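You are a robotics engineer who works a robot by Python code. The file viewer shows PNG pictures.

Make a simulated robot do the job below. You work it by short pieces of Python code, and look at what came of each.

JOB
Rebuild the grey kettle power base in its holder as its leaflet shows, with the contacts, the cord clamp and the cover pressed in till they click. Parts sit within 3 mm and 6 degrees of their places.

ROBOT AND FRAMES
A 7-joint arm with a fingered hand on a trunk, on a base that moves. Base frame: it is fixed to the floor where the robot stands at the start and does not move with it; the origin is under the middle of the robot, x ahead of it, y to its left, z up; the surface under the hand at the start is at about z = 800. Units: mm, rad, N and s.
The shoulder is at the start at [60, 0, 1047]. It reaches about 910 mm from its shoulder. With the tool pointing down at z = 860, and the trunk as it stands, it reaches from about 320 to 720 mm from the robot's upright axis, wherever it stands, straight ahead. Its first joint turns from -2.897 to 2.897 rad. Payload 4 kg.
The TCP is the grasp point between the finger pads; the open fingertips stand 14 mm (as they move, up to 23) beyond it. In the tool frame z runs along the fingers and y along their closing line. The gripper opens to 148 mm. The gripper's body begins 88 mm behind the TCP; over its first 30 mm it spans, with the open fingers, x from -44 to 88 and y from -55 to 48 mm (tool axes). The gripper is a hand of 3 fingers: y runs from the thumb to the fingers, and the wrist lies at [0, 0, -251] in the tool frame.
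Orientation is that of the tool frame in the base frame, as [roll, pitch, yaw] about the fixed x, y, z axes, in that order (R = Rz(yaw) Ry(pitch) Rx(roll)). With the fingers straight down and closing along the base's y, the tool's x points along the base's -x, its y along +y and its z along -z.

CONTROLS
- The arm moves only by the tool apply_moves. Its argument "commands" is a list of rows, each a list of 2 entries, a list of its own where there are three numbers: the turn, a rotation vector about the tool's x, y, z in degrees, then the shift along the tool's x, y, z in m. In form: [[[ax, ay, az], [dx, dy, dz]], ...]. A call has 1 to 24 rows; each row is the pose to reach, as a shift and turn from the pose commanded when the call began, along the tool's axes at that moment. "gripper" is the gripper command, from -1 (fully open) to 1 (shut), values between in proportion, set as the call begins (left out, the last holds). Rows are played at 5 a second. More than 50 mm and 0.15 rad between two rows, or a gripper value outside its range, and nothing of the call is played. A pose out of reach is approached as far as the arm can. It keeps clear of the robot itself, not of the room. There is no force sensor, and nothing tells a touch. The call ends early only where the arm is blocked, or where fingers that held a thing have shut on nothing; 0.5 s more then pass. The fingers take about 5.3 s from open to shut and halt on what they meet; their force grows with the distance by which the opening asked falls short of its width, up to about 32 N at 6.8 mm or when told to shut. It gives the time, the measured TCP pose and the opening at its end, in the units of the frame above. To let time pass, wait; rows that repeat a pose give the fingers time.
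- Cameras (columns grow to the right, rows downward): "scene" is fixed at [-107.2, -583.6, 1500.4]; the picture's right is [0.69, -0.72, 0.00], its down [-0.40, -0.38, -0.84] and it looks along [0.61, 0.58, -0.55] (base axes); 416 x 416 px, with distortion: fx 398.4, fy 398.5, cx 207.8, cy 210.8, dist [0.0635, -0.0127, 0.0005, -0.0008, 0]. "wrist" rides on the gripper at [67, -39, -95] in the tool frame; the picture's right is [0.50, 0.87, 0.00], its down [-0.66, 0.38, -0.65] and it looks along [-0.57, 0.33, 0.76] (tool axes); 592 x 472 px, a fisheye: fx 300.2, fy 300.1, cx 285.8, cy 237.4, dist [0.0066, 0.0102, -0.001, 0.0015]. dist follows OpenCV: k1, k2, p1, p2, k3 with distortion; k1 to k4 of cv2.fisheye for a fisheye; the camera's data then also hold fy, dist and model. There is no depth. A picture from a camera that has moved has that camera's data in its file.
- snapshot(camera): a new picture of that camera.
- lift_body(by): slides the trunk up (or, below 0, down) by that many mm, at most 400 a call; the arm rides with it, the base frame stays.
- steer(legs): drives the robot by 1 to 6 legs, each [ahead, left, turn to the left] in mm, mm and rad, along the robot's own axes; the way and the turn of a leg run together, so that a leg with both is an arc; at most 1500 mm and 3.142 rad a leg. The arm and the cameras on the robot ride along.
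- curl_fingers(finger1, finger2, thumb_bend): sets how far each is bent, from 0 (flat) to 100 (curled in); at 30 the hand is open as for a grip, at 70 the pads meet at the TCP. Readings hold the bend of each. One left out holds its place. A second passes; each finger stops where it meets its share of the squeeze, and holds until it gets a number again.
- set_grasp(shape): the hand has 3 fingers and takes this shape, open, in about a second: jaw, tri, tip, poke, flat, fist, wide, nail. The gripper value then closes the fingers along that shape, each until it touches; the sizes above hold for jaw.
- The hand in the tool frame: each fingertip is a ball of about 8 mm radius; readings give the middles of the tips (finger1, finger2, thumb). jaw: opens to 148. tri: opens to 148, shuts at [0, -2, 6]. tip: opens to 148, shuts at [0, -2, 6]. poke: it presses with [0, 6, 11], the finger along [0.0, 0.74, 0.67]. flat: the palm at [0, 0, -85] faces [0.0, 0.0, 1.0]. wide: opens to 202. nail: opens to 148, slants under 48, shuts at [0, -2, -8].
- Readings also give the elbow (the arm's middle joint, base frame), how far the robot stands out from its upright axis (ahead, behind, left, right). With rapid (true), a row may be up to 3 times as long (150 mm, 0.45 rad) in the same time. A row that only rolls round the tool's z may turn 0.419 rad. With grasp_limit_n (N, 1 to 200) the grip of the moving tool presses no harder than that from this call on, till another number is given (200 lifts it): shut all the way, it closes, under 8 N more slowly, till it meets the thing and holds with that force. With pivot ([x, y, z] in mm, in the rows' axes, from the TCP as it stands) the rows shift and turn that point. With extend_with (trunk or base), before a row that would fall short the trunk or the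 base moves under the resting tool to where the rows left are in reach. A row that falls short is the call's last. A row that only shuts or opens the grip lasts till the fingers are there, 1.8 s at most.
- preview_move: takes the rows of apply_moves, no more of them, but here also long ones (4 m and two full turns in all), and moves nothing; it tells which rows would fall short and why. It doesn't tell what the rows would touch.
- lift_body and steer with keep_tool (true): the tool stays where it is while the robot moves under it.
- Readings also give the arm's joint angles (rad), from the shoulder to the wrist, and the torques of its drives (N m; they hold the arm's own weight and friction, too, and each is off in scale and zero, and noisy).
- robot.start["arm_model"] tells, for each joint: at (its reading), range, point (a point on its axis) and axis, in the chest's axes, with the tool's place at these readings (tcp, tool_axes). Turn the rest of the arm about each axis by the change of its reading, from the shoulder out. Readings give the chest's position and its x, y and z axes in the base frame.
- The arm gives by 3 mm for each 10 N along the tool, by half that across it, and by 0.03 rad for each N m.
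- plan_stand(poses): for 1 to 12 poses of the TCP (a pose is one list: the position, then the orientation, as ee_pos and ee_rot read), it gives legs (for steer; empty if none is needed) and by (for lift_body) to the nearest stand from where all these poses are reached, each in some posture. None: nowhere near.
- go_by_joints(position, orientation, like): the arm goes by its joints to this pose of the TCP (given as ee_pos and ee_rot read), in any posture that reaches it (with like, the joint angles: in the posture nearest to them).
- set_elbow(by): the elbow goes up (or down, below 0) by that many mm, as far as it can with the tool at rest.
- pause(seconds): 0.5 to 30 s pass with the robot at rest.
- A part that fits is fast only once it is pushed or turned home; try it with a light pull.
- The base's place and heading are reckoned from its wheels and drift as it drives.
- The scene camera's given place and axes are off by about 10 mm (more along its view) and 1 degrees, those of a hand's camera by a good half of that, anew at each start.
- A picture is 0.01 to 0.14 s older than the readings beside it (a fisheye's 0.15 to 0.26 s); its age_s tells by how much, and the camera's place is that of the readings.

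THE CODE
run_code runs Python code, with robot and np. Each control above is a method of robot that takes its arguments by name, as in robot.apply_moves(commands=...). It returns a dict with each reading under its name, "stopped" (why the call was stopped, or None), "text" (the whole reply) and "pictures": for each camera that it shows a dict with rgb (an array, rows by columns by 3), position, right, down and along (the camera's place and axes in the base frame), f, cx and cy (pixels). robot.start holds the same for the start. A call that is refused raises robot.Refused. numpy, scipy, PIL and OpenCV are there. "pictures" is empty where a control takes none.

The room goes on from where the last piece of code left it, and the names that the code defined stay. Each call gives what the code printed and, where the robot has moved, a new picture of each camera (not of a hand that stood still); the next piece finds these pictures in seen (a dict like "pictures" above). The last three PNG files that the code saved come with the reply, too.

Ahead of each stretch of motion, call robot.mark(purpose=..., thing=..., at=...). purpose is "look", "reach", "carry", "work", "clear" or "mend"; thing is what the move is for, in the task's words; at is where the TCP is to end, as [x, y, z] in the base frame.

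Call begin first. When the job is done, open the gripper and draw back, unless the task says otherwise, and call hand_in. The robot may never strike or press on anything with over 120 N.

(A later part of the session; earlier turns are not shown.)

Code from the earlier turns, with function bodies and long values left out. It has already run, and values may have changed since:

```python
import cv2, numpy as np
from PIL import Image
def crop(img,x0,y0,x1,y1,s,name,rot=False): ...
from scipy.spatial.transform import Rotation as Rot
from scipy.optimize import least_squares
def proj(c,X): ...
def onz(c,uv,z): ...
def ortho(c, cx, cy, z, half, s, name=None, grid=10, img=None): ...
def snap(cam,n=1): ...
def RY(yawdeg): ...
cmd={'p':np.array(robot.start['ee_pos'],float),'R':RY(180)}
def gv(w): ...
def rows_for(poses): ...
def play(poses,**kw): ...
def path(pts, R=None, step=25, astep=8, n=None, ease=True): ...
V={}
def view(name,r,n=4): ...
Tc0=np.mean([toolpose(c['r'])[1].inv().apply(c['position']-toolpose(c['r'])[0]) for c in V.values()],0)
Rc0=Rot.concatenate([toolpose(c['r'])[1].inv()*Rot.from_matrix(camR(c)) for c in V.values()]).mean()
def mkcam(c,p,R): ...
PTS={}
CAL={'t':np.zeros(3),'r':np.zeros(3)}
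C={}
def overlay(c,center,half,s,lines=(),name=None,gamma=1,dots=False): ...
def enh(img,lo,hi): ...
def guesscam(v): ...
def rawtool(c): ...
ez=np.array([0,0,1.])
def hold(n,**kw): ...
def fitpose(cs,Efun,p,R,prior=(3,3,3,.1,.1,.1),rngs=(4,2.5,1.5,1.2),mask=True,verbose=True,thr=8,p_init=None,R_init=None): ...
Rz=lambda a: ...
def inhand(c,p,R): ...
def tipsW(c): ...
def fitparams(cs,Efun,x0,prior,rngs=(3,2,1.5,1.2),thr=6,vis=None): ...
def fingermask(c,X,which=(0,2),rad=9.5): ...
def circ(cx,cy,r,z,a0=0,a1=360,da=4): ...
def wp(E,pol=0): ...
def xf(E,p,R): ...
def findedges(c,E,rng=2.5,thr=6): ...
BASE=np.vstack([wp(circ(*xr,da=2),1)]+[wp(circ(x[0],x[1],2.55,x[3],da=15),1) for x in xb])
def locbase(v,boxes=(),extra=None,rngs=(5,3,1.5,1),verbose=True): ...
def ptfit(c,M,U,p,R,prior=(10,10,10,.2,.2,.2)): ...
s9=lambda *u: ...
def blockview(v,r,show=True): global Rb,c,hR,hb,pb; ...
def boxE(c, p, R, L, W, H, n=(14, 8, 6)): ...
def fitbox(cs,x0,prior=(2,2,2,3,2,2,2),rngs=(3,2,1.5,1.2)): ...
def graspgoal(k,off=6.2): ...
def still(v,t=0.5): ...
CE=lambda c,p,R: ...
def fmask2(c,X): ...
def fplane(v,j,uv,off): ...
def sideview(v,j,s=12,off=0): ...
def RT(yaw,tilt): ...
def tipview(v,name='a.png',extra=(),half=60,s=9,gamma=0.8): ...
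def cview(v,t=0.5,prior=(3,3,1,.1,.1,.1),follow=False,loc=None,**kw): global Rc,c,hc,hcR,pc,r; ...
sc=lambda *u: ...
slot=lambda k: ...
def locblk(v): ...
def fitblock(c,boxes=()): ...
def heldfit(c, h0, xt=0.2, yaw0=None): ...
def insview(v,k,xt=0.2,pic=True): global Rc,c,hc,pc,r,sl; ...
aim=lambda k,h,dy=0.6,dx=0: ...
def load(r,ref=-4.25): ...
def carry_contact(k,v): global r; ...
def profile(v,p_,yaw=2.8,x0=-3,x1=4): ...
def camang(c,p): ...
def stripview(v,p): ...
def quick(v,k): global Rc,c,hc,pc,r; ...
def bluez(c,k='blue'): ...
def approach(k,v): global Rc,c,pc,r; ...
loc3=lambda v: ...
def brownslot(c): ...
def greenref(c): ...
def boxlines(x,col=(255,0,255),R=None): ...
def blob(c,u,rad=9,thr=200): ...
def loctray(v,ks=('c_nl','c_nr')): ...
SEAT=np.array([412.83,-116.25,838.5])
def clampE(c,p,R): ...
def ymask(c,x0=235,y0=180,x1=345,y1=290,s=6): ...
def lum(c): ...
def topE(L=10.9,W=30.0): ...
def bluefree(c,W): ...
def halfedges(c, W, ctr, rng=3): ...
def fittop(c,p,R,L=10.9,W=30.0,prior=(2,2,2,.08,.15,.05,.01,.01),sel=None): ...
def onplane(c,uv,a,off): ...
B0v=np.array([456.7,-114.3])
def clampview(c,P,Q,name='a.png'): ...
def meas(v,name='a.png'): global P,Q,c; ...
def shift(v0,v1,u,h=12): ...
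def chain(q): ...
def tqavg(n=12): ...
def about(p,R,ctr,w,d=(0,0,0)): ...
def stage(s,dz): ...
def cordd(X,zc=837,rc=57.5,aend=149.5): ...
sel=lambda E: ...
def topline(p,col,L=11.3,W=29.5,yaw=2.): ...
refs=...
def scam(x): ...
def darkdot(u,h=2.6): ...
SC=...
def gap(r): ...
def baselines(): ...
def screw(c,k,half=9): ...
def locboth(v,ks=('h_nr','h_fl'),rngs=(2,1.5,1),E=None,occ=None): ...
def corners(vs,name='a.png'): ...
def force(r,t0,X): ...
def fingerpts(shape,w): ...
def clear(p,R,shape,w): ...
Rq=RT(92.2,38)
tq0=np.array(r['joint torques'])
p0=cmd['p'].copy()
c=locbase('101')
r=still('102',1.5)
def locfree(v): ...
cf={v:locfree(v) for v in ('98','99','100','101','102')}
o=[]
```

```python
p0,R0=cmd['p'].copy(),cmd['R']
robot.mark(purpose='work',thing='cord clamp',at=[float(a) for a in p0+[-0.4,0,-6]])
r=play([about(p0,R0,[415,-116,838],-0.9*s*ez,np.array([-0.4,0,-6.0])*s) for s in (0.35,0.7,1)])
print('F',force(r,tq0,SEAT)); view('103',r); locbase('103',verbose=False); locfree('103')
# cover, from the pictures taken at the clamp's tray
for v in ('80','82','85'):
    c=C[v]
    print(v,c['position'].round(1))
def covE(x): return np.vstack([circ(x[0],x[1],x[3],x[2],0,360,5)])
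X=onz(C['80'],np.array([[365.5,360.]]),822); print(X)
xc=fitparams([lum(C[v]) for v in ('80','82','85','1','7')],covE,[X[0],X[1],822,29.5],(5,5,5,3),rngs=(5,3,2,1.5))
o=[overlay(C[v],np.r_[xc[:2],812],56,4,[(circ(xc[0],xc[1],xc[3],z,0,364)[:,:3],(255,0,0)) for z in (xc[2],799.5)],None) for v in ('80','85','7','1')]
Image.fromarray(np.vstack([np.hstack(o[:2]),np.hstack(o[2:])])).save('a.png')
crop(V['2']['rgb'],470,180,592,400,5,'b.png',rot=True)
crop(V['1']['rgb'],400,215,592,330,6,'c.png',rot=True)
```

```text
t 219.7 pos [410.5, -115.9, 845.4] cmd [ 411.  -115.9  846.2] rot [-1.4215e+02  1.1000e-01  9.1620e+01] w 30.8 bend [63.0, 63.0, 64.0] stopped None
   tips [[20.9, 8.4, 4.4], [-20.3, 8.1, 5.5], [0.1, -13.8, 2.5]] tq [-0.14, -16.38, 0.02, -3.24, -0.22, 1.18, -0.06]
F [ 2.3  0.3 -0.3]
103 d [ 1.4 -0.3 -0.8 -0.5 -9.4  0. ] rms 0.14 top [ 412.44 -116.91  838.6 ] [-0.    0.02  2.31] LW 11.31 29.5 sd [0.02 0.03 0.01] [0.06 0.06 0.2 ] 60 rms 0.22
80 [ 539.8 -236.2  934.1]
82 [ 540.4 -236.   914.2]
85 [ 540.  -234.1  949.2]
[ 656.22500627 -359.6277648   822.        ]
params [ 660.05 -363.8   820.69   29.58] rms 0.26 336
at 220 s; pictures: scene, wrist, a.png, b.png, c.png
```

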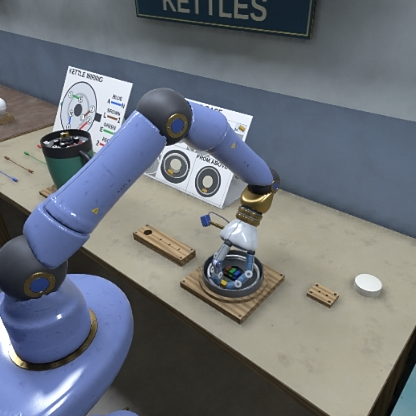

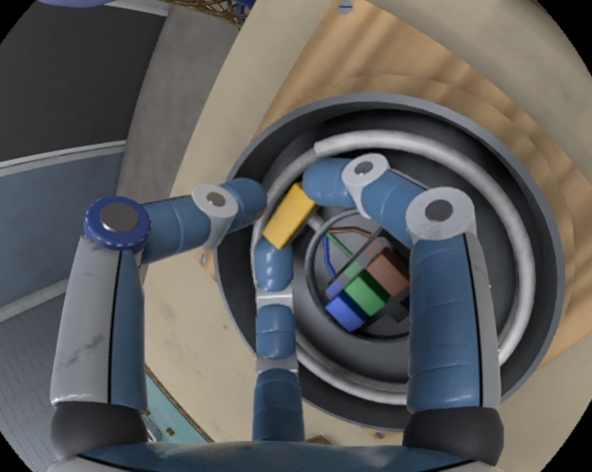

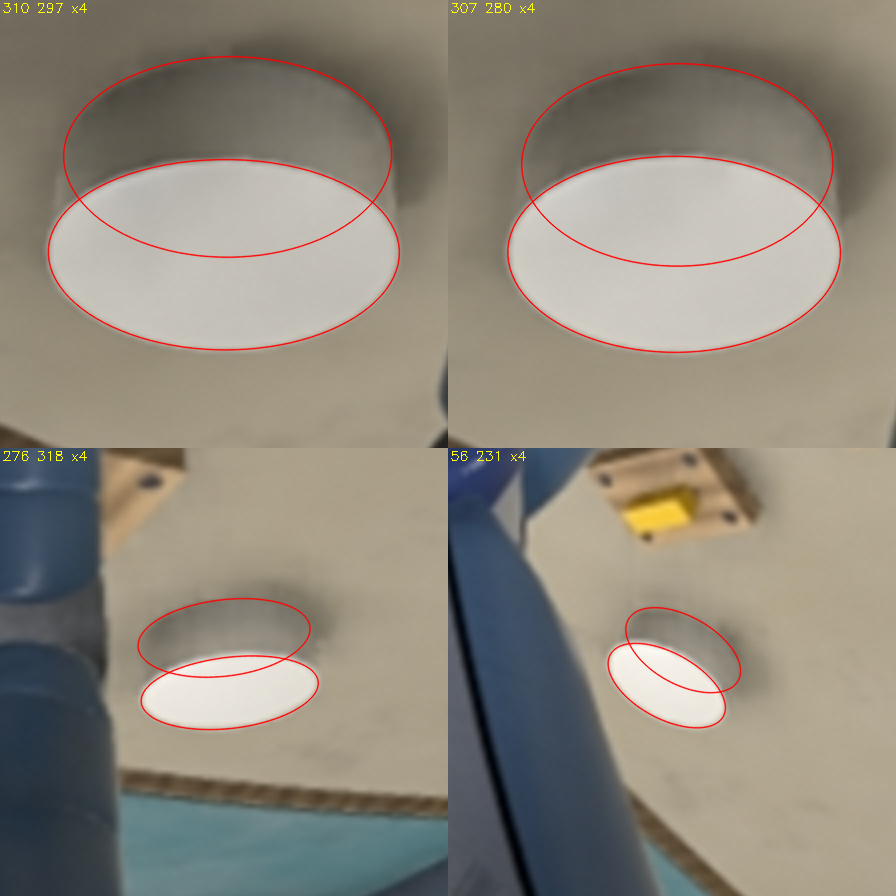

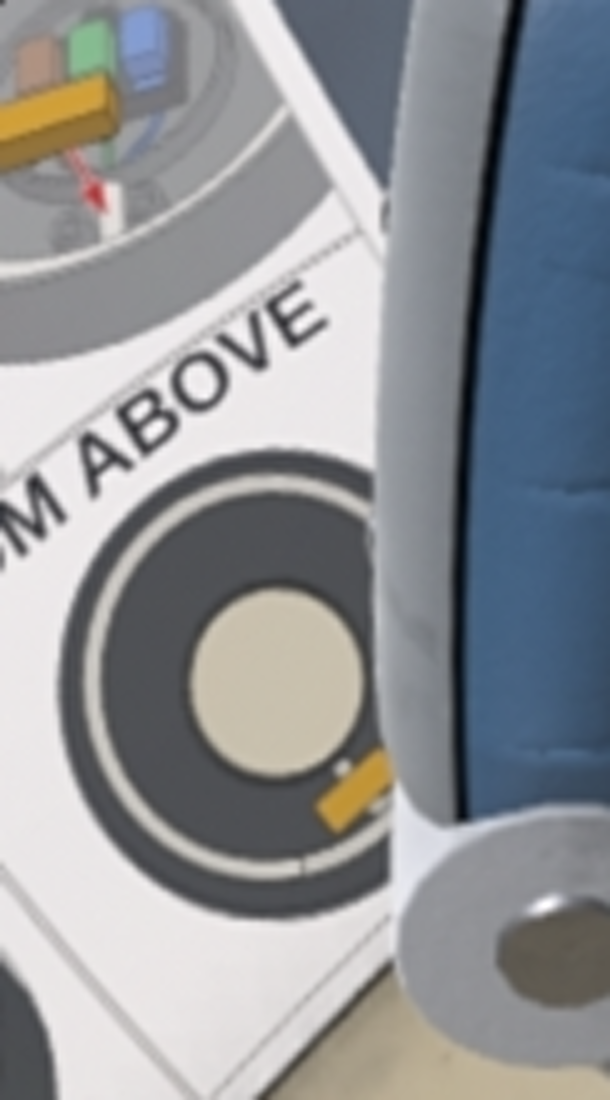

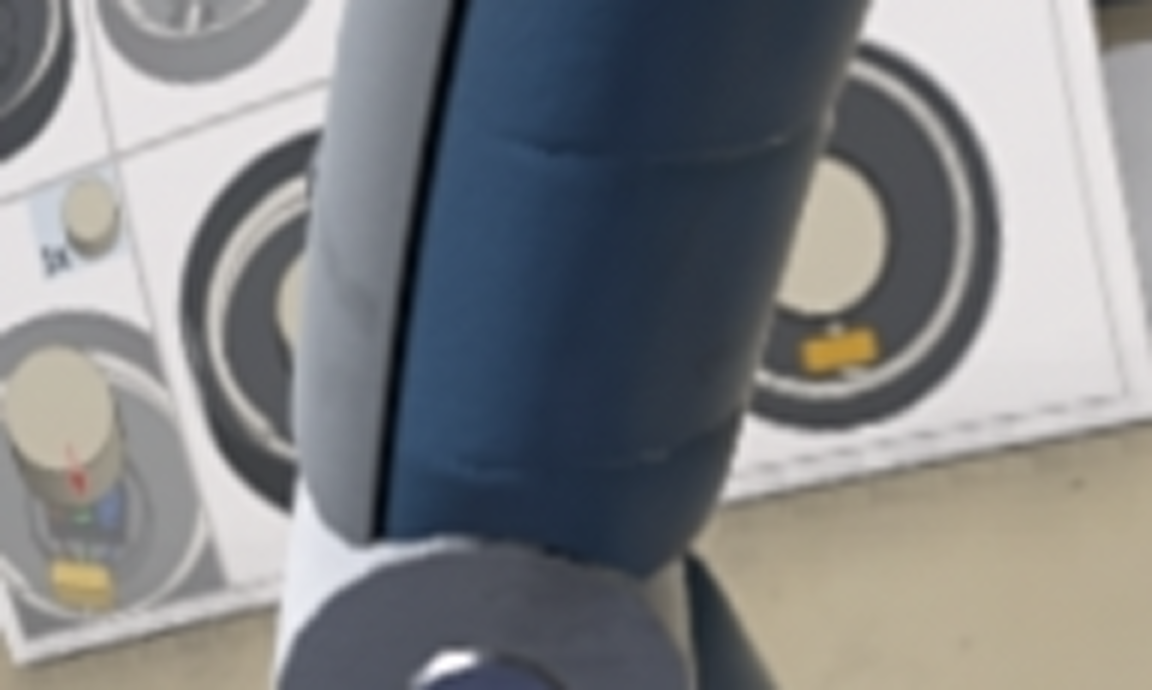

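```python
p0=cmd['p'].copy(); R0=cmd['R']
robot.mark(purpose='clear',thing='cord clamp',at=[440.,-120.,905.])
pre=[(p0+d,R0) for d in ([-0.5,0,-0.4],[-1.2,0,0.5],[-1.6,0,3],[-1.6,0,9])]
sv=dict(cmd); cmd['p']=pre[-1][0]
po=pre+path([pre[-1][0]+[0,0,25],[420,-117,900],[440,-120,905]],RT(91,15),n=7); cmd.update(sv)
r=play(po,gripper=gv(42))
r=still('104'); c=locbase('104')
print([(k,)+tuple(np.round(a,2) for a in screw(c,k,6)[1:]) for k in ('h_nr','h_nl','h_fr')])
fittop(c,np.array([412.8,-116.5,838.6]),Rz(1.2),L=11.3,W=29.5,prior=(2,2,.01,.001,.001,.1,.01,.01))
d=dict(c); d['rgb']=(255*(enh(c['rgb'],5,215)/255.)**0.55).astype(np.uint8)
overlay(d,np.r_[B0v,835],125,4,baselines()+refs[1:]+boxlines(np.r_[SEAT,2.7,11.3,29.5,9.75])[:1],'a.png')
print('table edge',onz(SC,np.array([[100,262.],[200,328],[330,413],[376,412],[414,350]]),799.5).round(0))
eul=lambda R:[float(a) for a in R.as_euler('xyz')]
for yaw in (32.7,152.7):
    ps_=robot.plan_stand(poses=[[660,-363.8,818]+eul(RY(yaw)),[660,-363.8,850]+eul(RY(yaw)),[456.7,-114.3,843]+eul(RY(yaw))]); print(ps_['text'][:300])
```

```text
t 223.0 pos [439.7, -120.2, 904.9] cmd [ 440. -120.  905.] rot [-164.9     0.23   90.76] w 42.1 bend [58.0, 58.0, 58.0] stopped None
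   tips [[24.9, 15.8, 6.1], [-24.6, 15.0, 5.9], [-0.5, -28.8, 6.4]] tq [-0.29, -13.94, 0.46, -4.69, -0.08, 0.28, -0.08]
t 223.5 pos [439.6, -120.2, 904.7] cmd [ 440. -120.  905.] rot [-164.9     0.23   90.76] w 42.1 bend [58.0, 58.0, 58.0] stopped None
   tips [[24.9, 15.8, 6.1], [-24.6, 15.0, 5.9], [-0.5, -28.8, 6.4]] tq [-0.51, -13.28, 0.59, -5.05, -0.08, 0.39, -0.05]
view 104 tool [ 440.67 -119.61  904.51] [-164.9     0.23   90.78] tp-cmd [ 0.67  0.39 -0.49] d [ 0.6  0.3 -0.4 -0.1 -0.5  0. ] n 131 rms 0.1
[('h_nr', array([-0.94,  4.44,  0.  ]), np.float64(3.4)), ('h_nl', array([5.94, 5.94, 0.  ]), np.float64(3.4)), ('h_fr', array([0.56, 0.31, 0.  ]), np.float64(3.4))]
top [ 412.57 -116.73  838.6 ] [-0.01  0.01  1.42] LW 11.3 29.5 sd [0.02 0.02 0.01] [0.06 0.06 0.13] 98 rms 0.2
table edge [[ 282.  198.  800.]
 [ 302. -152.  800.]
 [ 324. -451.  800.]
 [ 381. -509.  800.]
 [ 558. -510.  800.]]
legs: [[75.0, -300.0, 0.0]]
by: 0.0
legs: [[75.0, -300.0, 0.0]]
by: 0.0
at 223 s; pictures: scene, wrist, a.png
```

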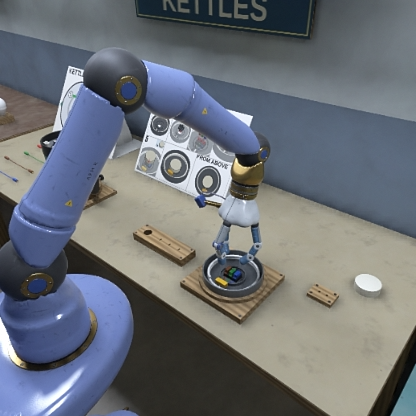

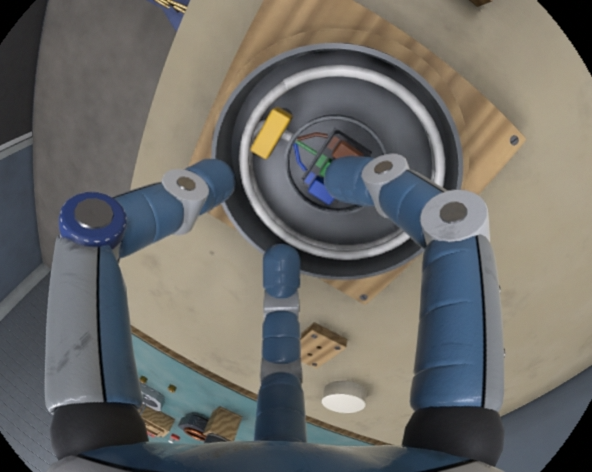

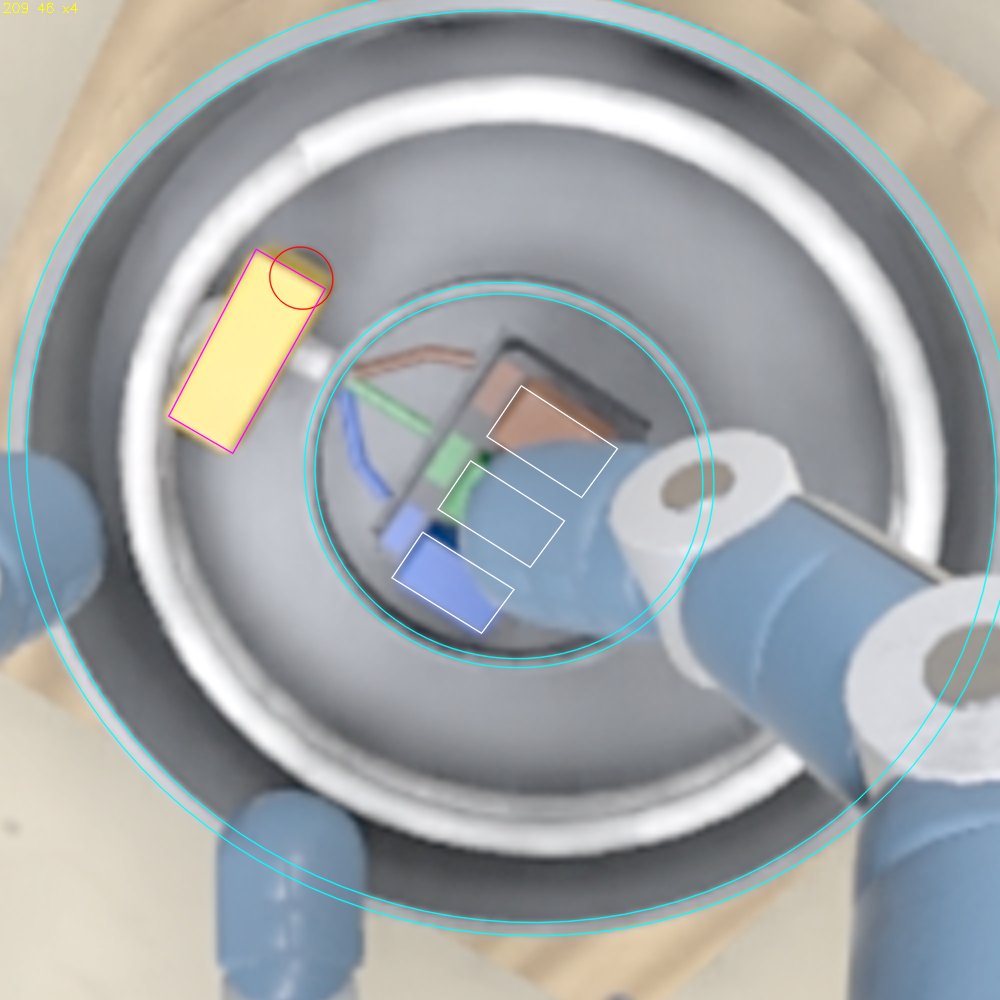

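```python
print(r['text'][:900]); print(robot.start['stands out'])
def foot(a,b,z=0): 
    q=np.array([[285+a,317+b,z],[285+a,-320+b,z],[-285+a,-320+b,z],[-285+a,317+b,z],[285+a,317+b,z]]); return np.vstack([np.linspace(q[i],q[i+1],30) for i in range(4)])
o=[]
for v in ('98','79'):
    o.append(overlay(C[v],(296,236),296,1,[(foot(0,0),(0,255,0)),(foot(15,-180),(255,0,0))],None,gamma=.6))
Image.fromarray(np.hstack(o)).save('a.png')
SC['rgb']=snap('scene',4)['rgb']
overlay(SC,(208,208),208,2,[(foot(0,0),(0,255,0)),(foot(15,-180),(255,0,0))],'b.png',gamma=.5)
for v in V:
    c=C.get(v)
    if c is None: continue
    u=proj(c,np.array([[0,-450,0.],[-250,-450,0],[250,-450,0]]))
    if (u[0,0]>0)&(u[0,0]<592)&(u[0,1]>0)&(u[0,1]<440): print(v,u.round(0).tolist(),end='; ')
```

```text
time_s: 223.5
ee_pos: [439.6, -120.2, 904.7]
ee_rot: [-2.878, 0.004, 1.584]
grip_width: 42.1
shape: jaw
bend: [58.0, 58.0, 58.0]
fingertips: [[24.9, 15.8, 6.1], [-24.6, 15.0, 5.9], [-0.5, -28.8, 6.4]]
joint angles: [0.305, 0.489, 0.058, 1.785, -0.11, 1.126, -0.204]
joint torques: [-0.51, -13.28, 0.59, -5.05, -0.08, 0.39, -0.05]
elbow: [244.3, -53.9, 1329.0]
trunk travel left (down, up): [-482.0, 108.0]
robot x, y, heading: [1.1, -0.6, 0.002]
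stands out: [557.0, 285.0, 317.0, 261.0]
chest position: [-0.1, -0.5, 1047.4]
chest axes: [[1.0, 0.0, -0.0001], [0.0, 1.0, 0.0], [0.0001, 0.0, 1.0]]
[487.0, 285.0, 317.0, 261.0]
2 [[112.0, 134.0], [64.0, 111.0], [166.0, 159.0]]; 3 [[99.0, 145.0], [50.0, 122.0], [154.0, 171.0]]; 4 [[96.0, 148.0], [46.0, 125.0], [151.0, 174.0]]; 5 [[96.0, 148.0], [46.0, 124.0], [151.0, 174.0]]; 6 [[99.0, 144.0], [50.0, 121.0], [154.0, 169.0]]; 7 [[123.0, 98.0], [69.0, 80.0], [185.0, 121.0]]; 8 [[113.0, 131.0], [55.0, 133.0], [181.0, 133.0]]; 9 [[111.0, 122.0], [51.0, 121.0], [179.0, 126.0]]; 10 [[120.0, 123.0], [61.0, 117.0], [187.0, 133.0]]; 11 [[121.0, 125.0], [63.0, 119.0], [189.0, 135.0]]; 11b [[121.0, 125.0], [63.0, 119.0], [189.0, 135.0]]; 12 [[120.0, 125.0], [61.0, 119.0], [188.0, 134.0]]; 13 [[121.0, 125.0], [63.0, 120.0], [189.0, 135.0]]; 15 [[341.0, 218.0], [306.0, 255.0], [382.0, 174.0]]; 16 [[341.0, 218.0], [306.0, 255.0], [382.0, 174.0]]; 17 [[341.0, 221.0], [306.0, 258.0], [383.0, 177.0]]; 18 [[341.0, 221.0], [305.0, 258.0], [383.0, 176.0]]; 19 [[341.0, 221.0], [306.0, 259.0], [383.0, 177.0]]; 20 [[342.0, 221.0], [306.0, 258.0], [383.0, 176.0]]; 21 [[342.0, 221.0], [306.0, 258.0], [383.0, 177.0]]; 22 [[342.0, 221.0], [306.0, 258.0], [383.0, 176.0]]; 23 [[342.0, 220.0], [306.0, 258.0], [383.0, 176.0]]; 24 [[341.0, 218.0], [306.0, 255.0], [382.0, 174.0]]; 25 [[395.0, 276.0], [354.0, 309.0], [443.0, 235.0]]; 26 [[396.0, 275.0], [355.0, 308.0], [444.0, 234.0]]; 27 [[396.0, 276.0], [355.0, 309.0], [444.0, 235.0]]; 28 [[397.0, 275.0], [355.0, 308.0], [444.0, 234.0]]; 29 [[397.0, 275.0], [355.0, 308.0], [444.0, 234.0]]; 30 [[396.0, 271.0], [355.0, 304.0], [443.0, 230.0]]; 31 [[355.0, 244.0], [318.0, 282.0], [399.0, 196.0]]; 32 [[351.0, 244.0], [313.0, 281.0], [396.0, 197.0]]; 33_0 [[351.0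, 244.0], [313.0, 282.0], [397.0, 197.0]]; 33_1 [[351.0, 244.0], [313.0, 282.0], [397.0, 197.0]]; 33_2 [[351.0, 245.0], [313.0, 282.0], [396.0, 198.0]]; 34_0 [[351.0, 245.0], [313.0, 283.0], [396.0, 198.0]]; 34_1 [[350.0, 245.0], [312.0, 283.0], [396.0, 198.0]]; 35 [[350.0, 245.0], [312.0, 283.0], [395.0, 198.0]]; 36 [[351.0, 245.0], [313.0, 282.0], [397.0, 198.0]]; 37 [[351.0, 244.0], [313.0, 282.0], [397.0, 198.0]]; 38 [[351.0, 243.0], [313.0, 280.0], [396.0, 196.0]]; 40 [[402.0, 280.0], [360.0, 312.0], [449.0, 240.0]]; 41 [[401.0, 281.0], [359.0, 313.0], [448.0, 241.0]]; 42 [[401.0, 281.0], [359.0, 313.0], [449.0, 241.0]]; 43 [[400.0, 280.0], [359.0, 312.0], [448.0, 240.0]]; 44 [[352.0, 247.0], [314.0, 284.0], [397.0, 201.0]]; 45 [[355.0, 248.0], [317.0, 285.0], [400.0, 201.0]]; 47 [[355.0, 248.0], [317.0, 285.0], [400.0, 201.0]]; 48 [[341.0, 236.0], [304.0, 274.0], [385.0, 188.0]]; 49 [[338.0, 236.0], [301.0, 274.0], [383.0, 189.0]]; 50 [[338.0, 236.0], [300.0, 274.0], [382.0, 189.0]]; 51 [[338.0, 236.0], [300.0, 274.0], [382.0, 190.0]]; 52_0 [[338.0, 236.0], [301.0, 274.0], [382.0, 190.0]]; 52_1 [[338.0, 236.0], [301.0, 274.0], [383.0, 189.0]]; 52_2 [[338.0, 236.0], [301.0, 274.0], [383.0, 189.0]]; 53 [[331.0, 231.0], [294.0, 269.0], [375.0, 184.0]]; 54 [[331.0, 232.0], [293.0, 270.0], [375.0, 185.0]]; 55 [[330.0, 232.0], [293.0, 270.0], [374.0, 185.0]]; 56 [[331.0, 232.0], [294.0, 270.0], [376.0, 185.0]]; 57 [[331.0, 231.0], [294.0, 268.0], [376.0, 184.0]]; 60 [[382.0, 266.0], [341.0, 300.0], [429.0, 224.0]]; 61 [[382.0, 266.0], [341.0, 300.0], [429.0, 224.0]]; 62 [[382.0, 266.0], [341.0, 300.0], [429.0, 224.0]]; 63 [[382.0, 265.0], [341.0, 299.0], [429.0, 223.0]]; 64 [[348.0, 242.0], [310.0, 279.0], [392.0, 195.0]]; 65 [[335.0, 233.0], [298.0, 270.0], [380.0, 186.0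]]; 66 [[336.0, 233.0], [298.0, 271.0], [380.0, 186.0]]; 67 [[334.0, 234.0], [297.0, 272.0], [379.0, 188.0]]; 68 [[336.0, 233.0], [298.0, 271.0], [380.0, 187.0]]; 70 [[218.0, 187.0], [170.0, 213.0], [277.0, 158.0]]; 71 [[215.0, 189.0], [167.0, 215.0], [274.0, 159.0]]; 72 [[364.0, 258.0], [324.0, 293.0], [411.0, 214.0]]; 73 [[363.0, 259.0], [323.0, 295.0], [410.0, 214.0]]; 74 [[363.0, 259.0], [323.0, 294.0], [410.0, 214.0]]; 75 [[363.0, 259.0], [323.0, 294.0], [411.0, 214.0]]; 76 [[363.0, 259.0], [323.0, 295.0], [410.0, 215.0]]; 77 [[363.0, 259.0], [323.0, 294.0], [410.0, 215.0]]; 78 [[363.0, 259.0], [323.0, 294.0], [411.0, 214.0]]; 79 [[363.0, 257.0], [324.0, 292.0], [410.0, 212.0]]; 80 [[176.0, 30.0], [125.0, 5.0], [236.0, 64.0]]; 81 [[170.0, 29.0], [119.0, 3.0], [231.0, 63.0]]; 82 [[171.0, 29.0], [120.0, 4.0], [232.0, 63.0]]; 83 [[172.0, 29.0], [121.0, 4.0], [233.0, 63.0]]; 84 [[172.0, 29.0], [121.0, 4.0], [233.0, 63.0]]; 85 [[177.0, 30.0], [127.0, 5.0], [236.0, 64.0]]; 86 [[217.0, 104.0], [169.0, 70.0], [272.0, 146.0]]; 87 [[216.0, 101.0], [169.0, 66.0], [270.0, 144.0]]; 88 [[215.0, 101.0], [168.0, 65.0], [270.0, 144.0]]; 89 [[215.0, 101.0], [168.0, 66.0], [270.0, 144.0]]; 90 [[199.0, 107.0], [151.0, 71.0], [254.0, 149.0]]; 91 [[183.0, 104.0], [134.0, 70.0], [239.0, 145.0]]; 92 [[171.0, 86.0], [119.0, 54.0], [229.0, 126.0]]; 93 [[175.0, 92.0], [122.0, 62.0], [234.0, 127.0]]; 94 [[211.0, 105.0], [161.0, 73.0], [267.0, 145.0]]; 95 [[209.0, 105.0], [160.0, 72.0], [265.0, 144.0]]; 96 [[210.0, 105.0], [160.0, 72.0], [266.0, 145.0]]; 97 [[230.0, 111.0], [183.0, 78.0], [283.0, 151.0]]; 98 [[288.0, 142.0], [245.0, 105.0], [336.0, 188.0]]; 99 [[284.0, 142.0], [242.0, 104.0], [333.0, 189.0]]; 100 [[284.0, 142.0], [242.0, 104.0], [333.0, 188.0]]; 101 [[284.0, 142.0], [242.0, 104.0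], [333.0, 189.0]]; 102 [[284.0, 142.0], [242.0, 104.0], [333.0, 189.0]]; 103 [[284.0, 143.0], [241.0, 105.0], [333.0, 189.0]]; 104 [[194.0, 94.0], [145.0, 67.0], [250.0, 128.0]];
at 223 s; pictures: a.png, b.png
```

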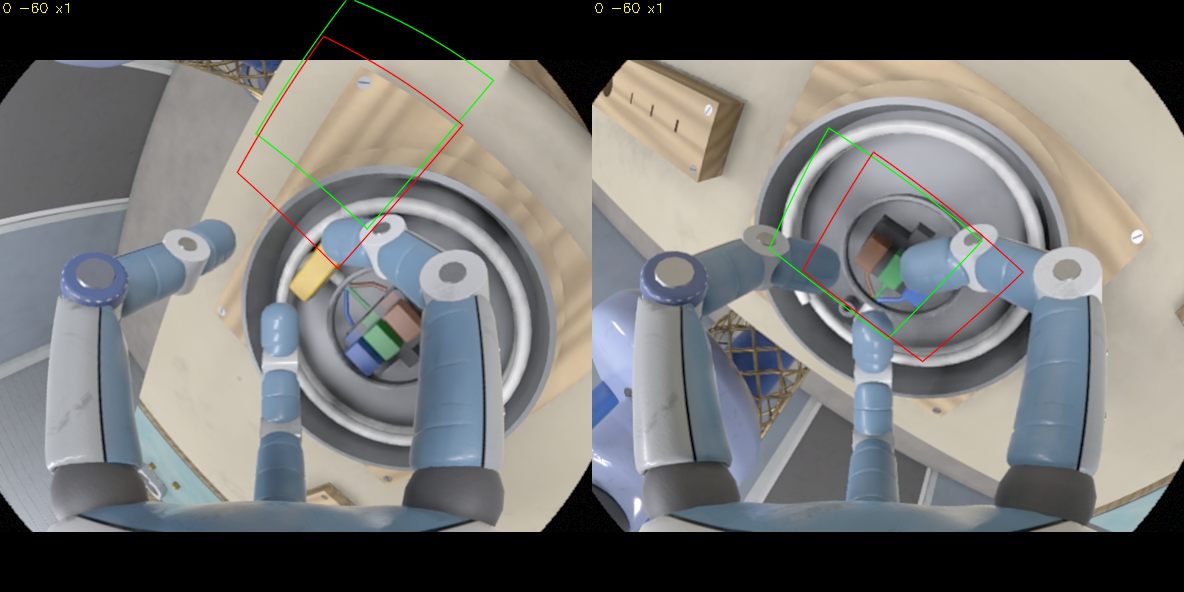

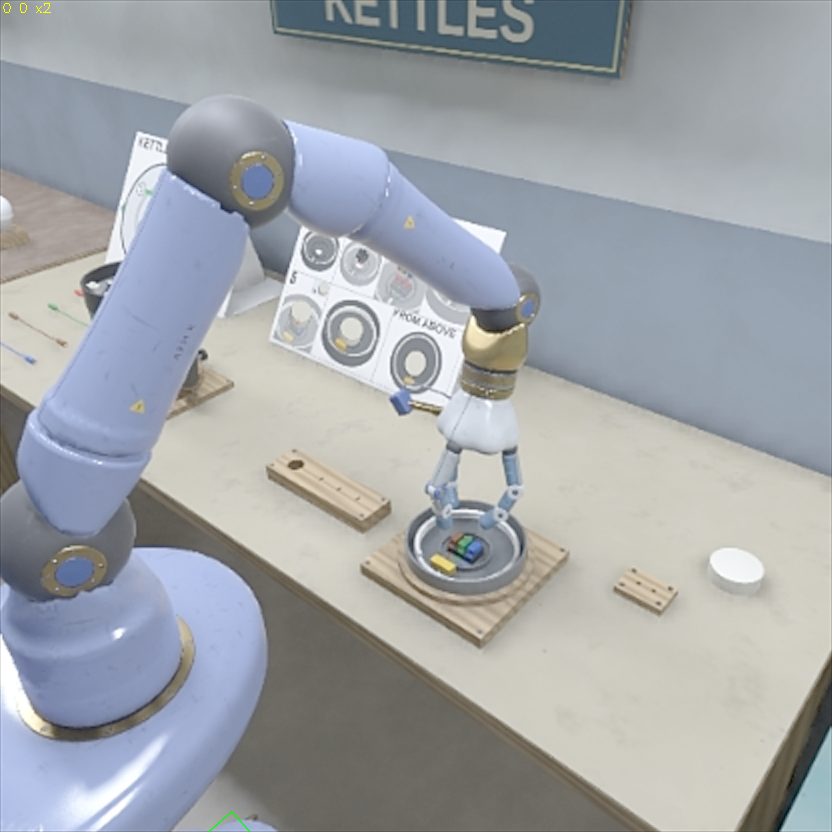

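```python
COV=np.array(xc)
robot.mark(purpose='reach',thing='cover',at=[660.,-363.8,819.])
pb=np.array(r['ee_pos']); hb=np.array(r['robot x, y, heading'])
r=robot.steer(legs=[[10,-170,0]]); print(r['text'][:800])
ha=np.array(r['robot x, y, heading'])
dR=Rz(np.degrees(ha[2]-hb[2]))
cmd['p']=np.r_[ha[:2],0]+dR.apply(cmd['p']-np.r_[hb[:2],0]); cmd['R']=dR*cmd['R']
r=still('105'); print(cmd['p'],cmd['R'].as_euler('xyz',degrees=True))
c=guesscam('105'); C['105']=c; print(c['tp'])
overlay(c,(296,236),296,2,[(circ(*COV[:2],COV[3],COV[2],0,364)[:,:3],(255,0,0))]+baselines()+[(circ(*PTS[k][:2],3.7,PTS[k][2],0,364)[:,:3],(255,0,0)) for k in ('c_nl','c_nr','c_fl','c_fr','h_nr','h_fr')],'a.png');
```

```text
time_s: 225.2
ee_pos: [447.9, -294.2, 905.2]
ee_rot: [-2.877, 0.003, 1.579]
grip_width: 42.1
shape: jaw
bend: [58.0, 58.0, 58.0]
fingertips: [[24.9, 15.8, 6.1], [-24.6, 15.0, 5.9], [-0.5, -28.8, 6.4]]
joint angles: [0.305, 0.489, 0.058, 1.785, -0.11, 1.126, -0.204]
joint torques: [-0.43, -13.45, 0.75, -5.05, -0.02, 0.36, -0.09]
elbow: [251.8, -226.3, 1329.1]
trunk travel left (down, up): [-483.0, 107.0]
robot x, y, heading: [6.9, -172.3, -0.002]
stands out: [557.0, 296.0, 317.0, 287.0]
chest position: [10.5, -172.3, 1046.5]
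chest axes: [[1.0, -0.004, -0.0001], [0.004, 1.0, 0.0003], [0.0001, -0.0003, 1.0]]
t 225.8 pos [449.9, -292.3, 904.4] cmd [ 445.3 -293.5  905. ] rot [-164.84    0.17   90.47] w 42.1 bend [58.0, 58.0, 58.0] stopped None
   tips [[24.9, 15.8, 6.1], [-24.6, 15.0, 5.9], [-0.5, -28.8, 6.4]] tq [-0.49, -13.46, 0.54, -4.93, -0.07, 0.35, -0.06]
[ 445.31889008 -293.45464012  905.        ] [-165.            0.           90.77081688]
[ 449.79275016 -292.27728552  904.39116653]
at 226 s; pictures: scene, wrist, a.png
```

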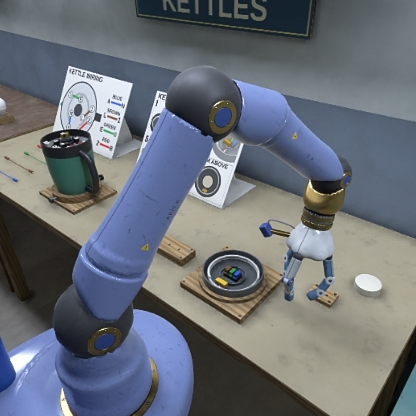

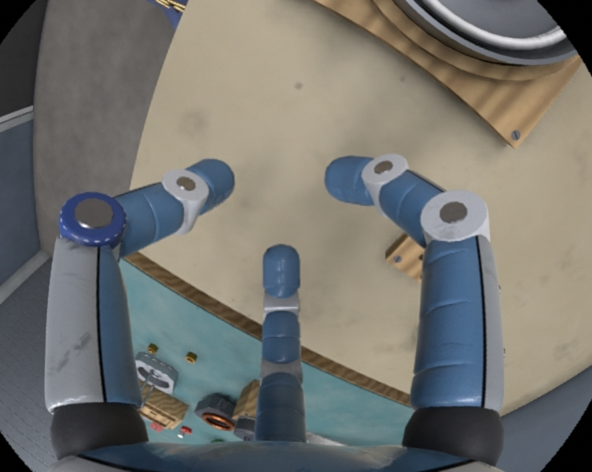

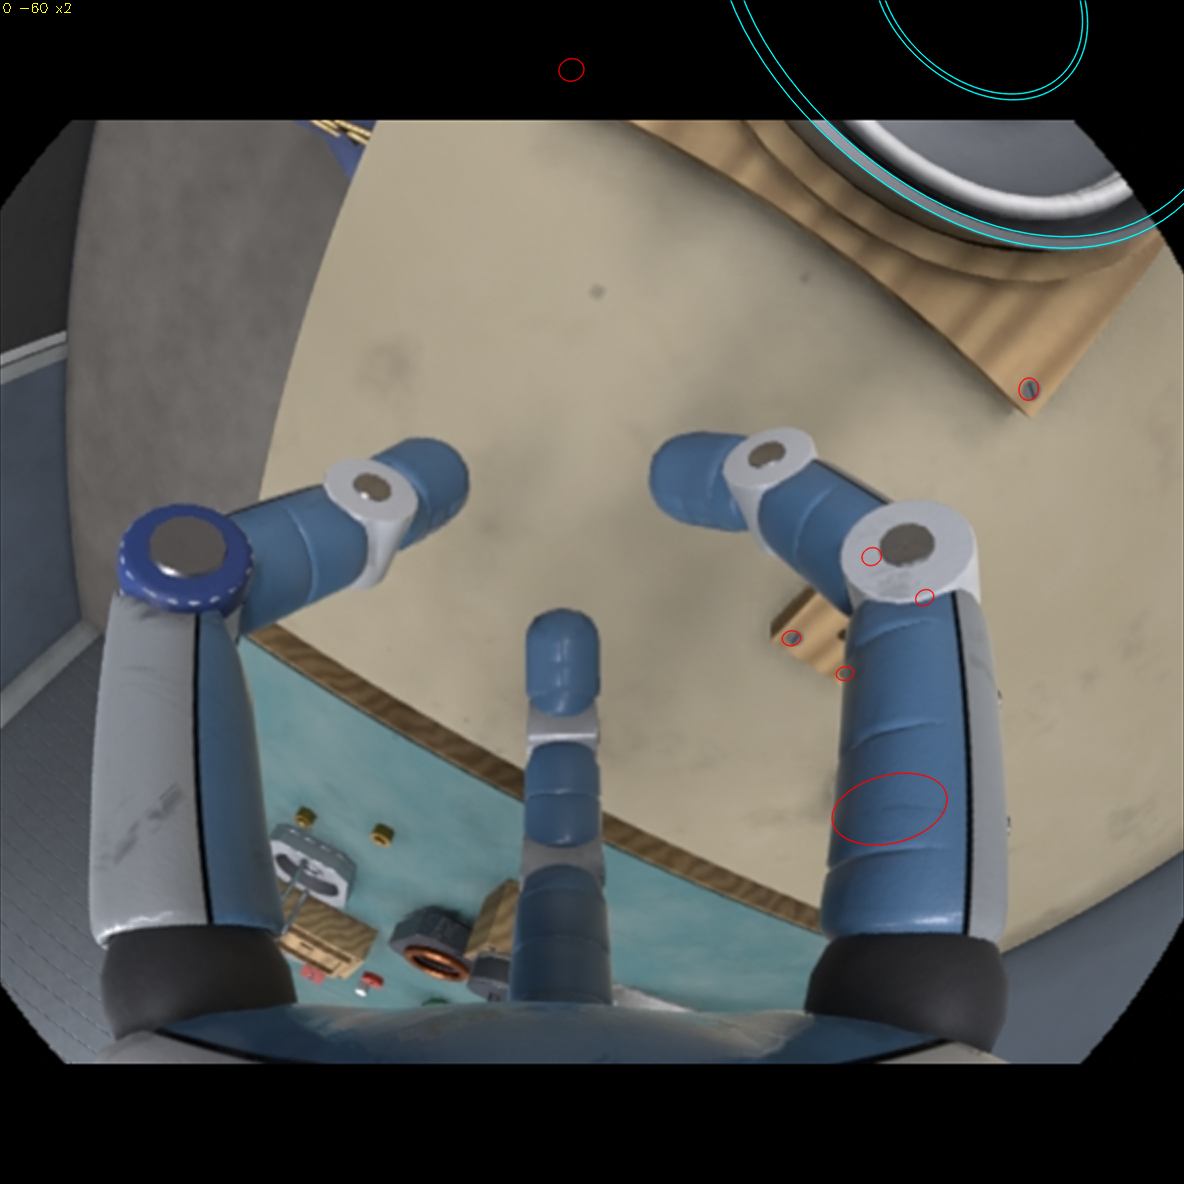

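```python
cmd['p']=np.array([450.2,-292.1,904.8]); cmd['R']=Rot.from_euler('xyz',[-164.95,0.05,90.65],degrees=True)
Rc=RY(45); pc=np.array([COV[0],COV[1],819.5])
poses=path([[560,-335,905],[pc[0],pc[1],890],pc+[0,0,26]],Rc,step=24)
pv=robot.preview_move(commands=rows_for(poses+[(pc,Rc)])); print(pv['text'][:300])
if 'every row is in reach' in pv['text']:
    r=play(poses,gripper=gv(80)); r=still('106'); c=C['106']=guesscam('106'); print(c['tp'],c['tR'].as_euler('xyz',degrees=True),r['joint angles'])
    xc=fitparams([lum(c)],covE,COV,(4,4,2,.05),rngs=(6,3,2,1.5))
    overlay(c,np.r_[xc[:2],820],125,4,[(circ(xc[0],xc[1],xc[3],z,0,364)[:,:3],(255,0,0)) for z in (xc[2],xc[2]-21.2)],'a.png');
```

```text
every row is in reach
fingertips at the last pose, as now bent (base frame): [[686.0, -359.0, 813.0], [651.0, -395.0, 813.0], [638.0, -346.0, 813.0]]
t 228.5 pos [658.4, -365.8, 846.5] cmd [ 660.  -363.8  845.5] rot [-179.85    0.4    44.86] w 79.7 bend [49.0, 48.0, 48.0] stopped None
   tips [[40.8, 23.0, 5.4], [-41.4, 24.4, 6.4], [-0.1, -48.1, 6.4]] tq [-0.36, -20.46, -0.09, -5.83, -0.01, 0.0, -0.1]
t 229.0 pos [658.2, -366.6, 845.9] cmd [ 660.  -363.8  845.5] rot [-179.97    0.4    44.86] w 79.7 bend [49.0, 48.0, 48.0] stopped None
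   tips [[40.8, 23.0, 5.4], [-41.4, 24.4, 6.4], [-0.1, -48.1, 6.4]] tq [-0.45, -20.07, -0.12, -6.03, 0.02, 0.1, -0.04]
[ 658.23550404 -366.45174955  845.93659278] [-179.95208188    0.40618351   44.92182946] [0.271, 1.035, -0.093, 0.937, 0.08, 1.176, 0.433]
params [ 660.76 -365.48  819.94   29.57] rms 0.16 73
at 229 s; pictures: scene, wrist, a.png
```

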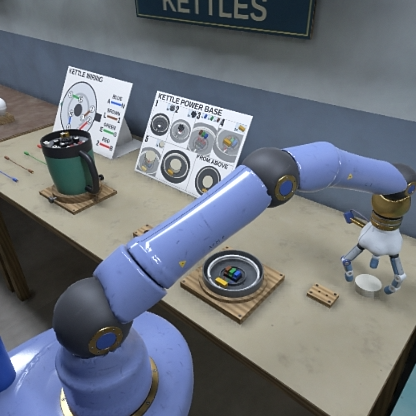

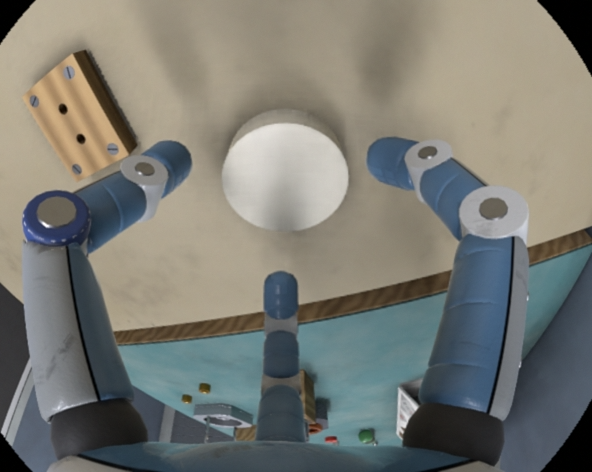

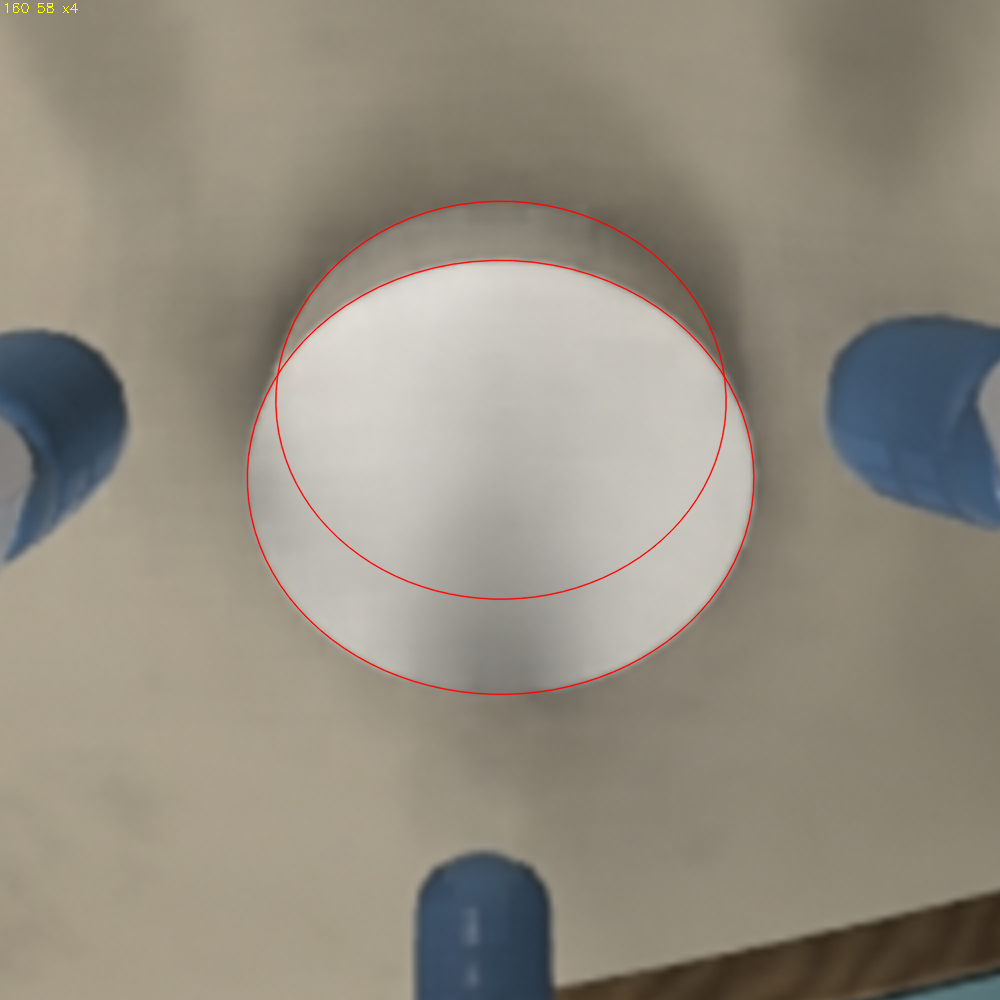

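```python
cmd['R']=Rot.from_euler('xyz',[-179.98,0.3,44.95],degrees=True); cmd['p']=cmd['p']+[-1.3,-1.5,0.6]
p0=cmd['p'].copy(); d=np.r_[xc[:2]-c['tp'][:2],-27.3]
r=play([(p0+d*[a,a,b],Rc) for a,b in ((.5,.15),(.85,.42),(1,.7),(1,.9),(1,1))],gripper=gv(72))
r=hold(1,gripper=gv(45),grasp_limit_n=18)
r=still('107'); c=C['107']=guesscam('107')
def covfit(c,p,R,prior=(4,4,3,.05,.05,1e-4),rngs=(6,3,2,1.5),H=21.2):
    E=circ(0,0,29.57,0,0,360,4); a=np.degrees(np.arctan2(*(R.inv().apply(c['position']-p))[[1,0]]))
    E=np.vstack([E,circ(0,0,29.5,-H,a-36,a+36,4)])
    return fitpose(lum(c),E,p,R,prior=prior,rngs=rngs)
P,Q=covfit(c,np.r_[xc[:3]],Rz(0)); hv=inhand(c,P,Q); print(c['tp'],hv[0])
def covlines(P,Q,col=(255,0,0)): return [(xf(circ(0,0,29.55,z,0,364),P,Q)[:,:3],col) for z in (0,-21.2)]
overlay(c,P+[0,0,-5],125,4,covlines(P,Q),'a.png');
```

```text
t 230.3 pos [661.7, -363.8, 817.2] cmd [ 661.3 -364.3  818.8] rot [-1.7997e+02 -6.0000e-02  4.4860e+01] w 72.0 bend [51.0, 51.0, 51.0] stopped None
   tips [[38.3, 22.1, 6.5], [-37.0, 21.2, 6.2], [-0.6, -44.0, 5.8]] tq [-0.42, -20.41, -0.12, -6.0, 0.01, -0.01, -0.05]
t 231.3 pos [661.5, -363.9, 817.3] cmd [ 661.3 -364.3  818.8] rot [-1.7997e+02 -6.0000e-02  4.4860e+01] w 54.4 bend [56.0, 56.0, 55.0] stopped None
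   tips [[30.4, 18.0, 5.8], [-29.7, 17.1, 5.4], [0.6, -33.2, 5.0]] tq [-0.36, -20.18, -0.05, -6.07, -0.02, 0.08, -0.07]
t 231.8 pos [661.5, -363.9, 817.3] cmd [ 661.3 -364.3  818.8] rot [-1.7997e+02 -6.0000e-02  4.4860e+01] w 54.4 bend [56.0, 56.0, 55.0] stopped None
   tips [[29.3, 18.0, 3.8], [-29.7, 17.1, 5.4], [0.6, -33.2, 5.0]] tq [-0.45, -20.22, -0.08, -6.05, -0.01, 0.09, -0.05]
fit [ 661.56 -365.05  819.86] [-0.28  0.29 -0.  ] sd [0.04 0.05 0.08] [0.11 0.15 0.01] n 90 rms 0.19
[ 661.58917892 -363.68502654  817.33151077] [-0.98039492  0.94283103 -2.5348684 ]
at 232 s; pictures: scene, wrist, a.png
```

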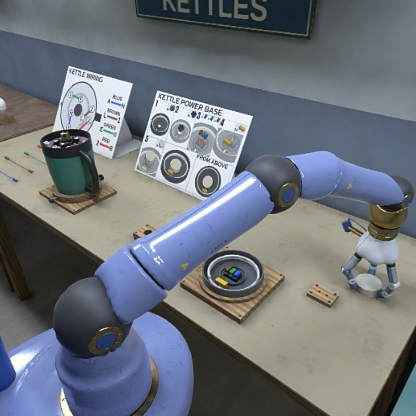

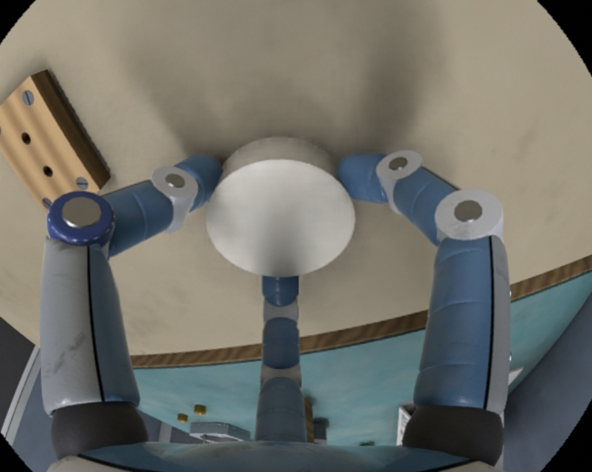

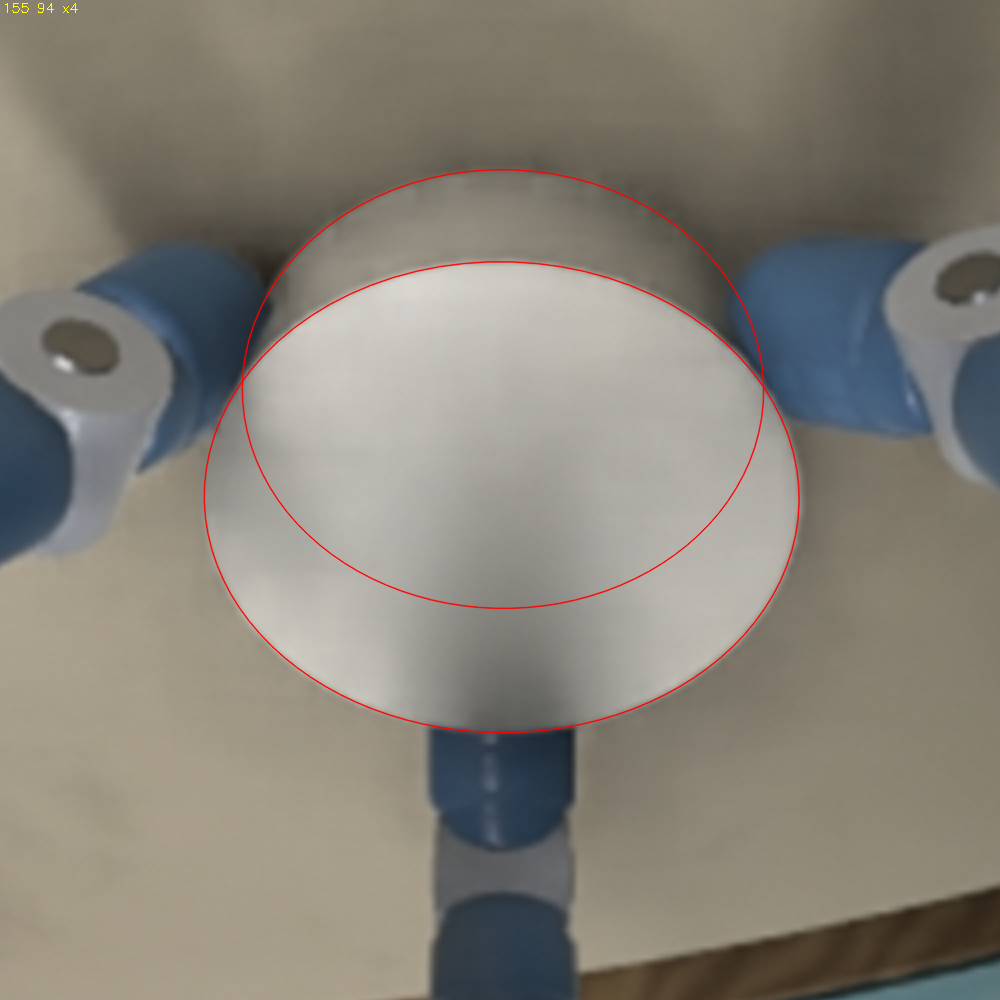

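```python
CS=np.r_[B0v,845.8]
pcs=CS-Rc.apply(hv[0]); print(pcs)
robot.mark(purpose='carry',thing='cover',at=[float(a) for a in pcs])
pa=pcs+[0,0,19]; p0=cmd['p'].copy()
poses=path([p0+[0,0,70],[590,-280,915],[pa[0],pa[1],925],pa],Rc,step=22)
for p,R in poses:
    d=np.linalg.norm(p[:2]-B0v); print(p.round(0),round(d),round(p[2]-20-847) if 20<d<125 else '')
r=play(poses)
r=still('108'); c=C['108']=guesscam('108'); print(c['tp'],c['tR'].as_euler('xyz',degrees=True))
P,Q=covfit(c,c['tp']+c['tR'].apply(hv[0]),Rz(0)); print(inhand(c,P,Q)[0])
overlay(c,(290,215),215,2,covlines(P,Q)+baselines()+boxlines(np.r_[412.6,-116.65,838.6,1.4,11.3,29.5,9.75])[:1],'a.png',gamma=.7);
```

```text
[ 456.72656169 -112.94007389  843.2651316 ]
[ 660. -363.  831.] 322 
[ 657. -359.  845.] 316 
[ 650. -350.  859.] 305 
[ 639. -338.  871.] 288 
[ 626. -322.  881.] 268 
[ 612. -305.  889.] 246 
[ 597. -286.  895.] 222 
[ 581. -267.  899.] 196 
[ 564. -247.  903.] 171 
[ 548. -226.  905.] 144 
[ 532. -206.  905.] 119 38
[ 516. -187.  905.] 94 38
[ 501. -168.  902.] 70 35
[ 487. -151.  899.] 48 32
[ 475. -136.  893.] 29 26
[ 465. -124.  885.] 13 
[ 459. -115.  874.] 2 
[ 457. -113.  862.] 1 
t 236.0 pos [456.9, -113.3, 861.2] cmd [ 456.7 -112.9  862.3] rot [-1.7997e+02 -6.0000e-02  4.4860e+01] w 54.4 bend [56.0, 56.0, 55.0] stopped None
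   tips [[29.8, 17.5, 5.1], [-28.4, 16.9, 5.2], [0.6, -33.2, 5.0]] tq [-0.06, -12.33, 0.34, -4.31, 0.06, 0.09, -0.1]
t 236.5 pos [457.0, -113.4, 861.2] cmd [ 456.7 -112.9  862.3] rot [-1.7997e+02 -6.0000e-02  4.4860e+01] w 54.4 bend [56.0, 56.0, 55.0] stopped None
   tips [[29.8, 17.5, 5.1], [-28.4, 16.9, 5.2], [0.6, -33.2, 5.0]] tq [-0.43, -11.92, 0.24, -4.44, -0.03, 0.06, -0.05]
[ 456.90747564 -113.18531145  861.34198663] [-1.79951876e+02 -7.83582582e-02  4.48962257e+01]
fit [ 457.   -114.08  864.15] [-0.28  0.15 -0.  ] sd [0.04 0.05 0.08] [0.11 0.15 0.01] n 94 rms 0.27
[-0.56136944  0.69412191 -2.81123858]
at 236 s; pictures: scene, wrist, a.png
```

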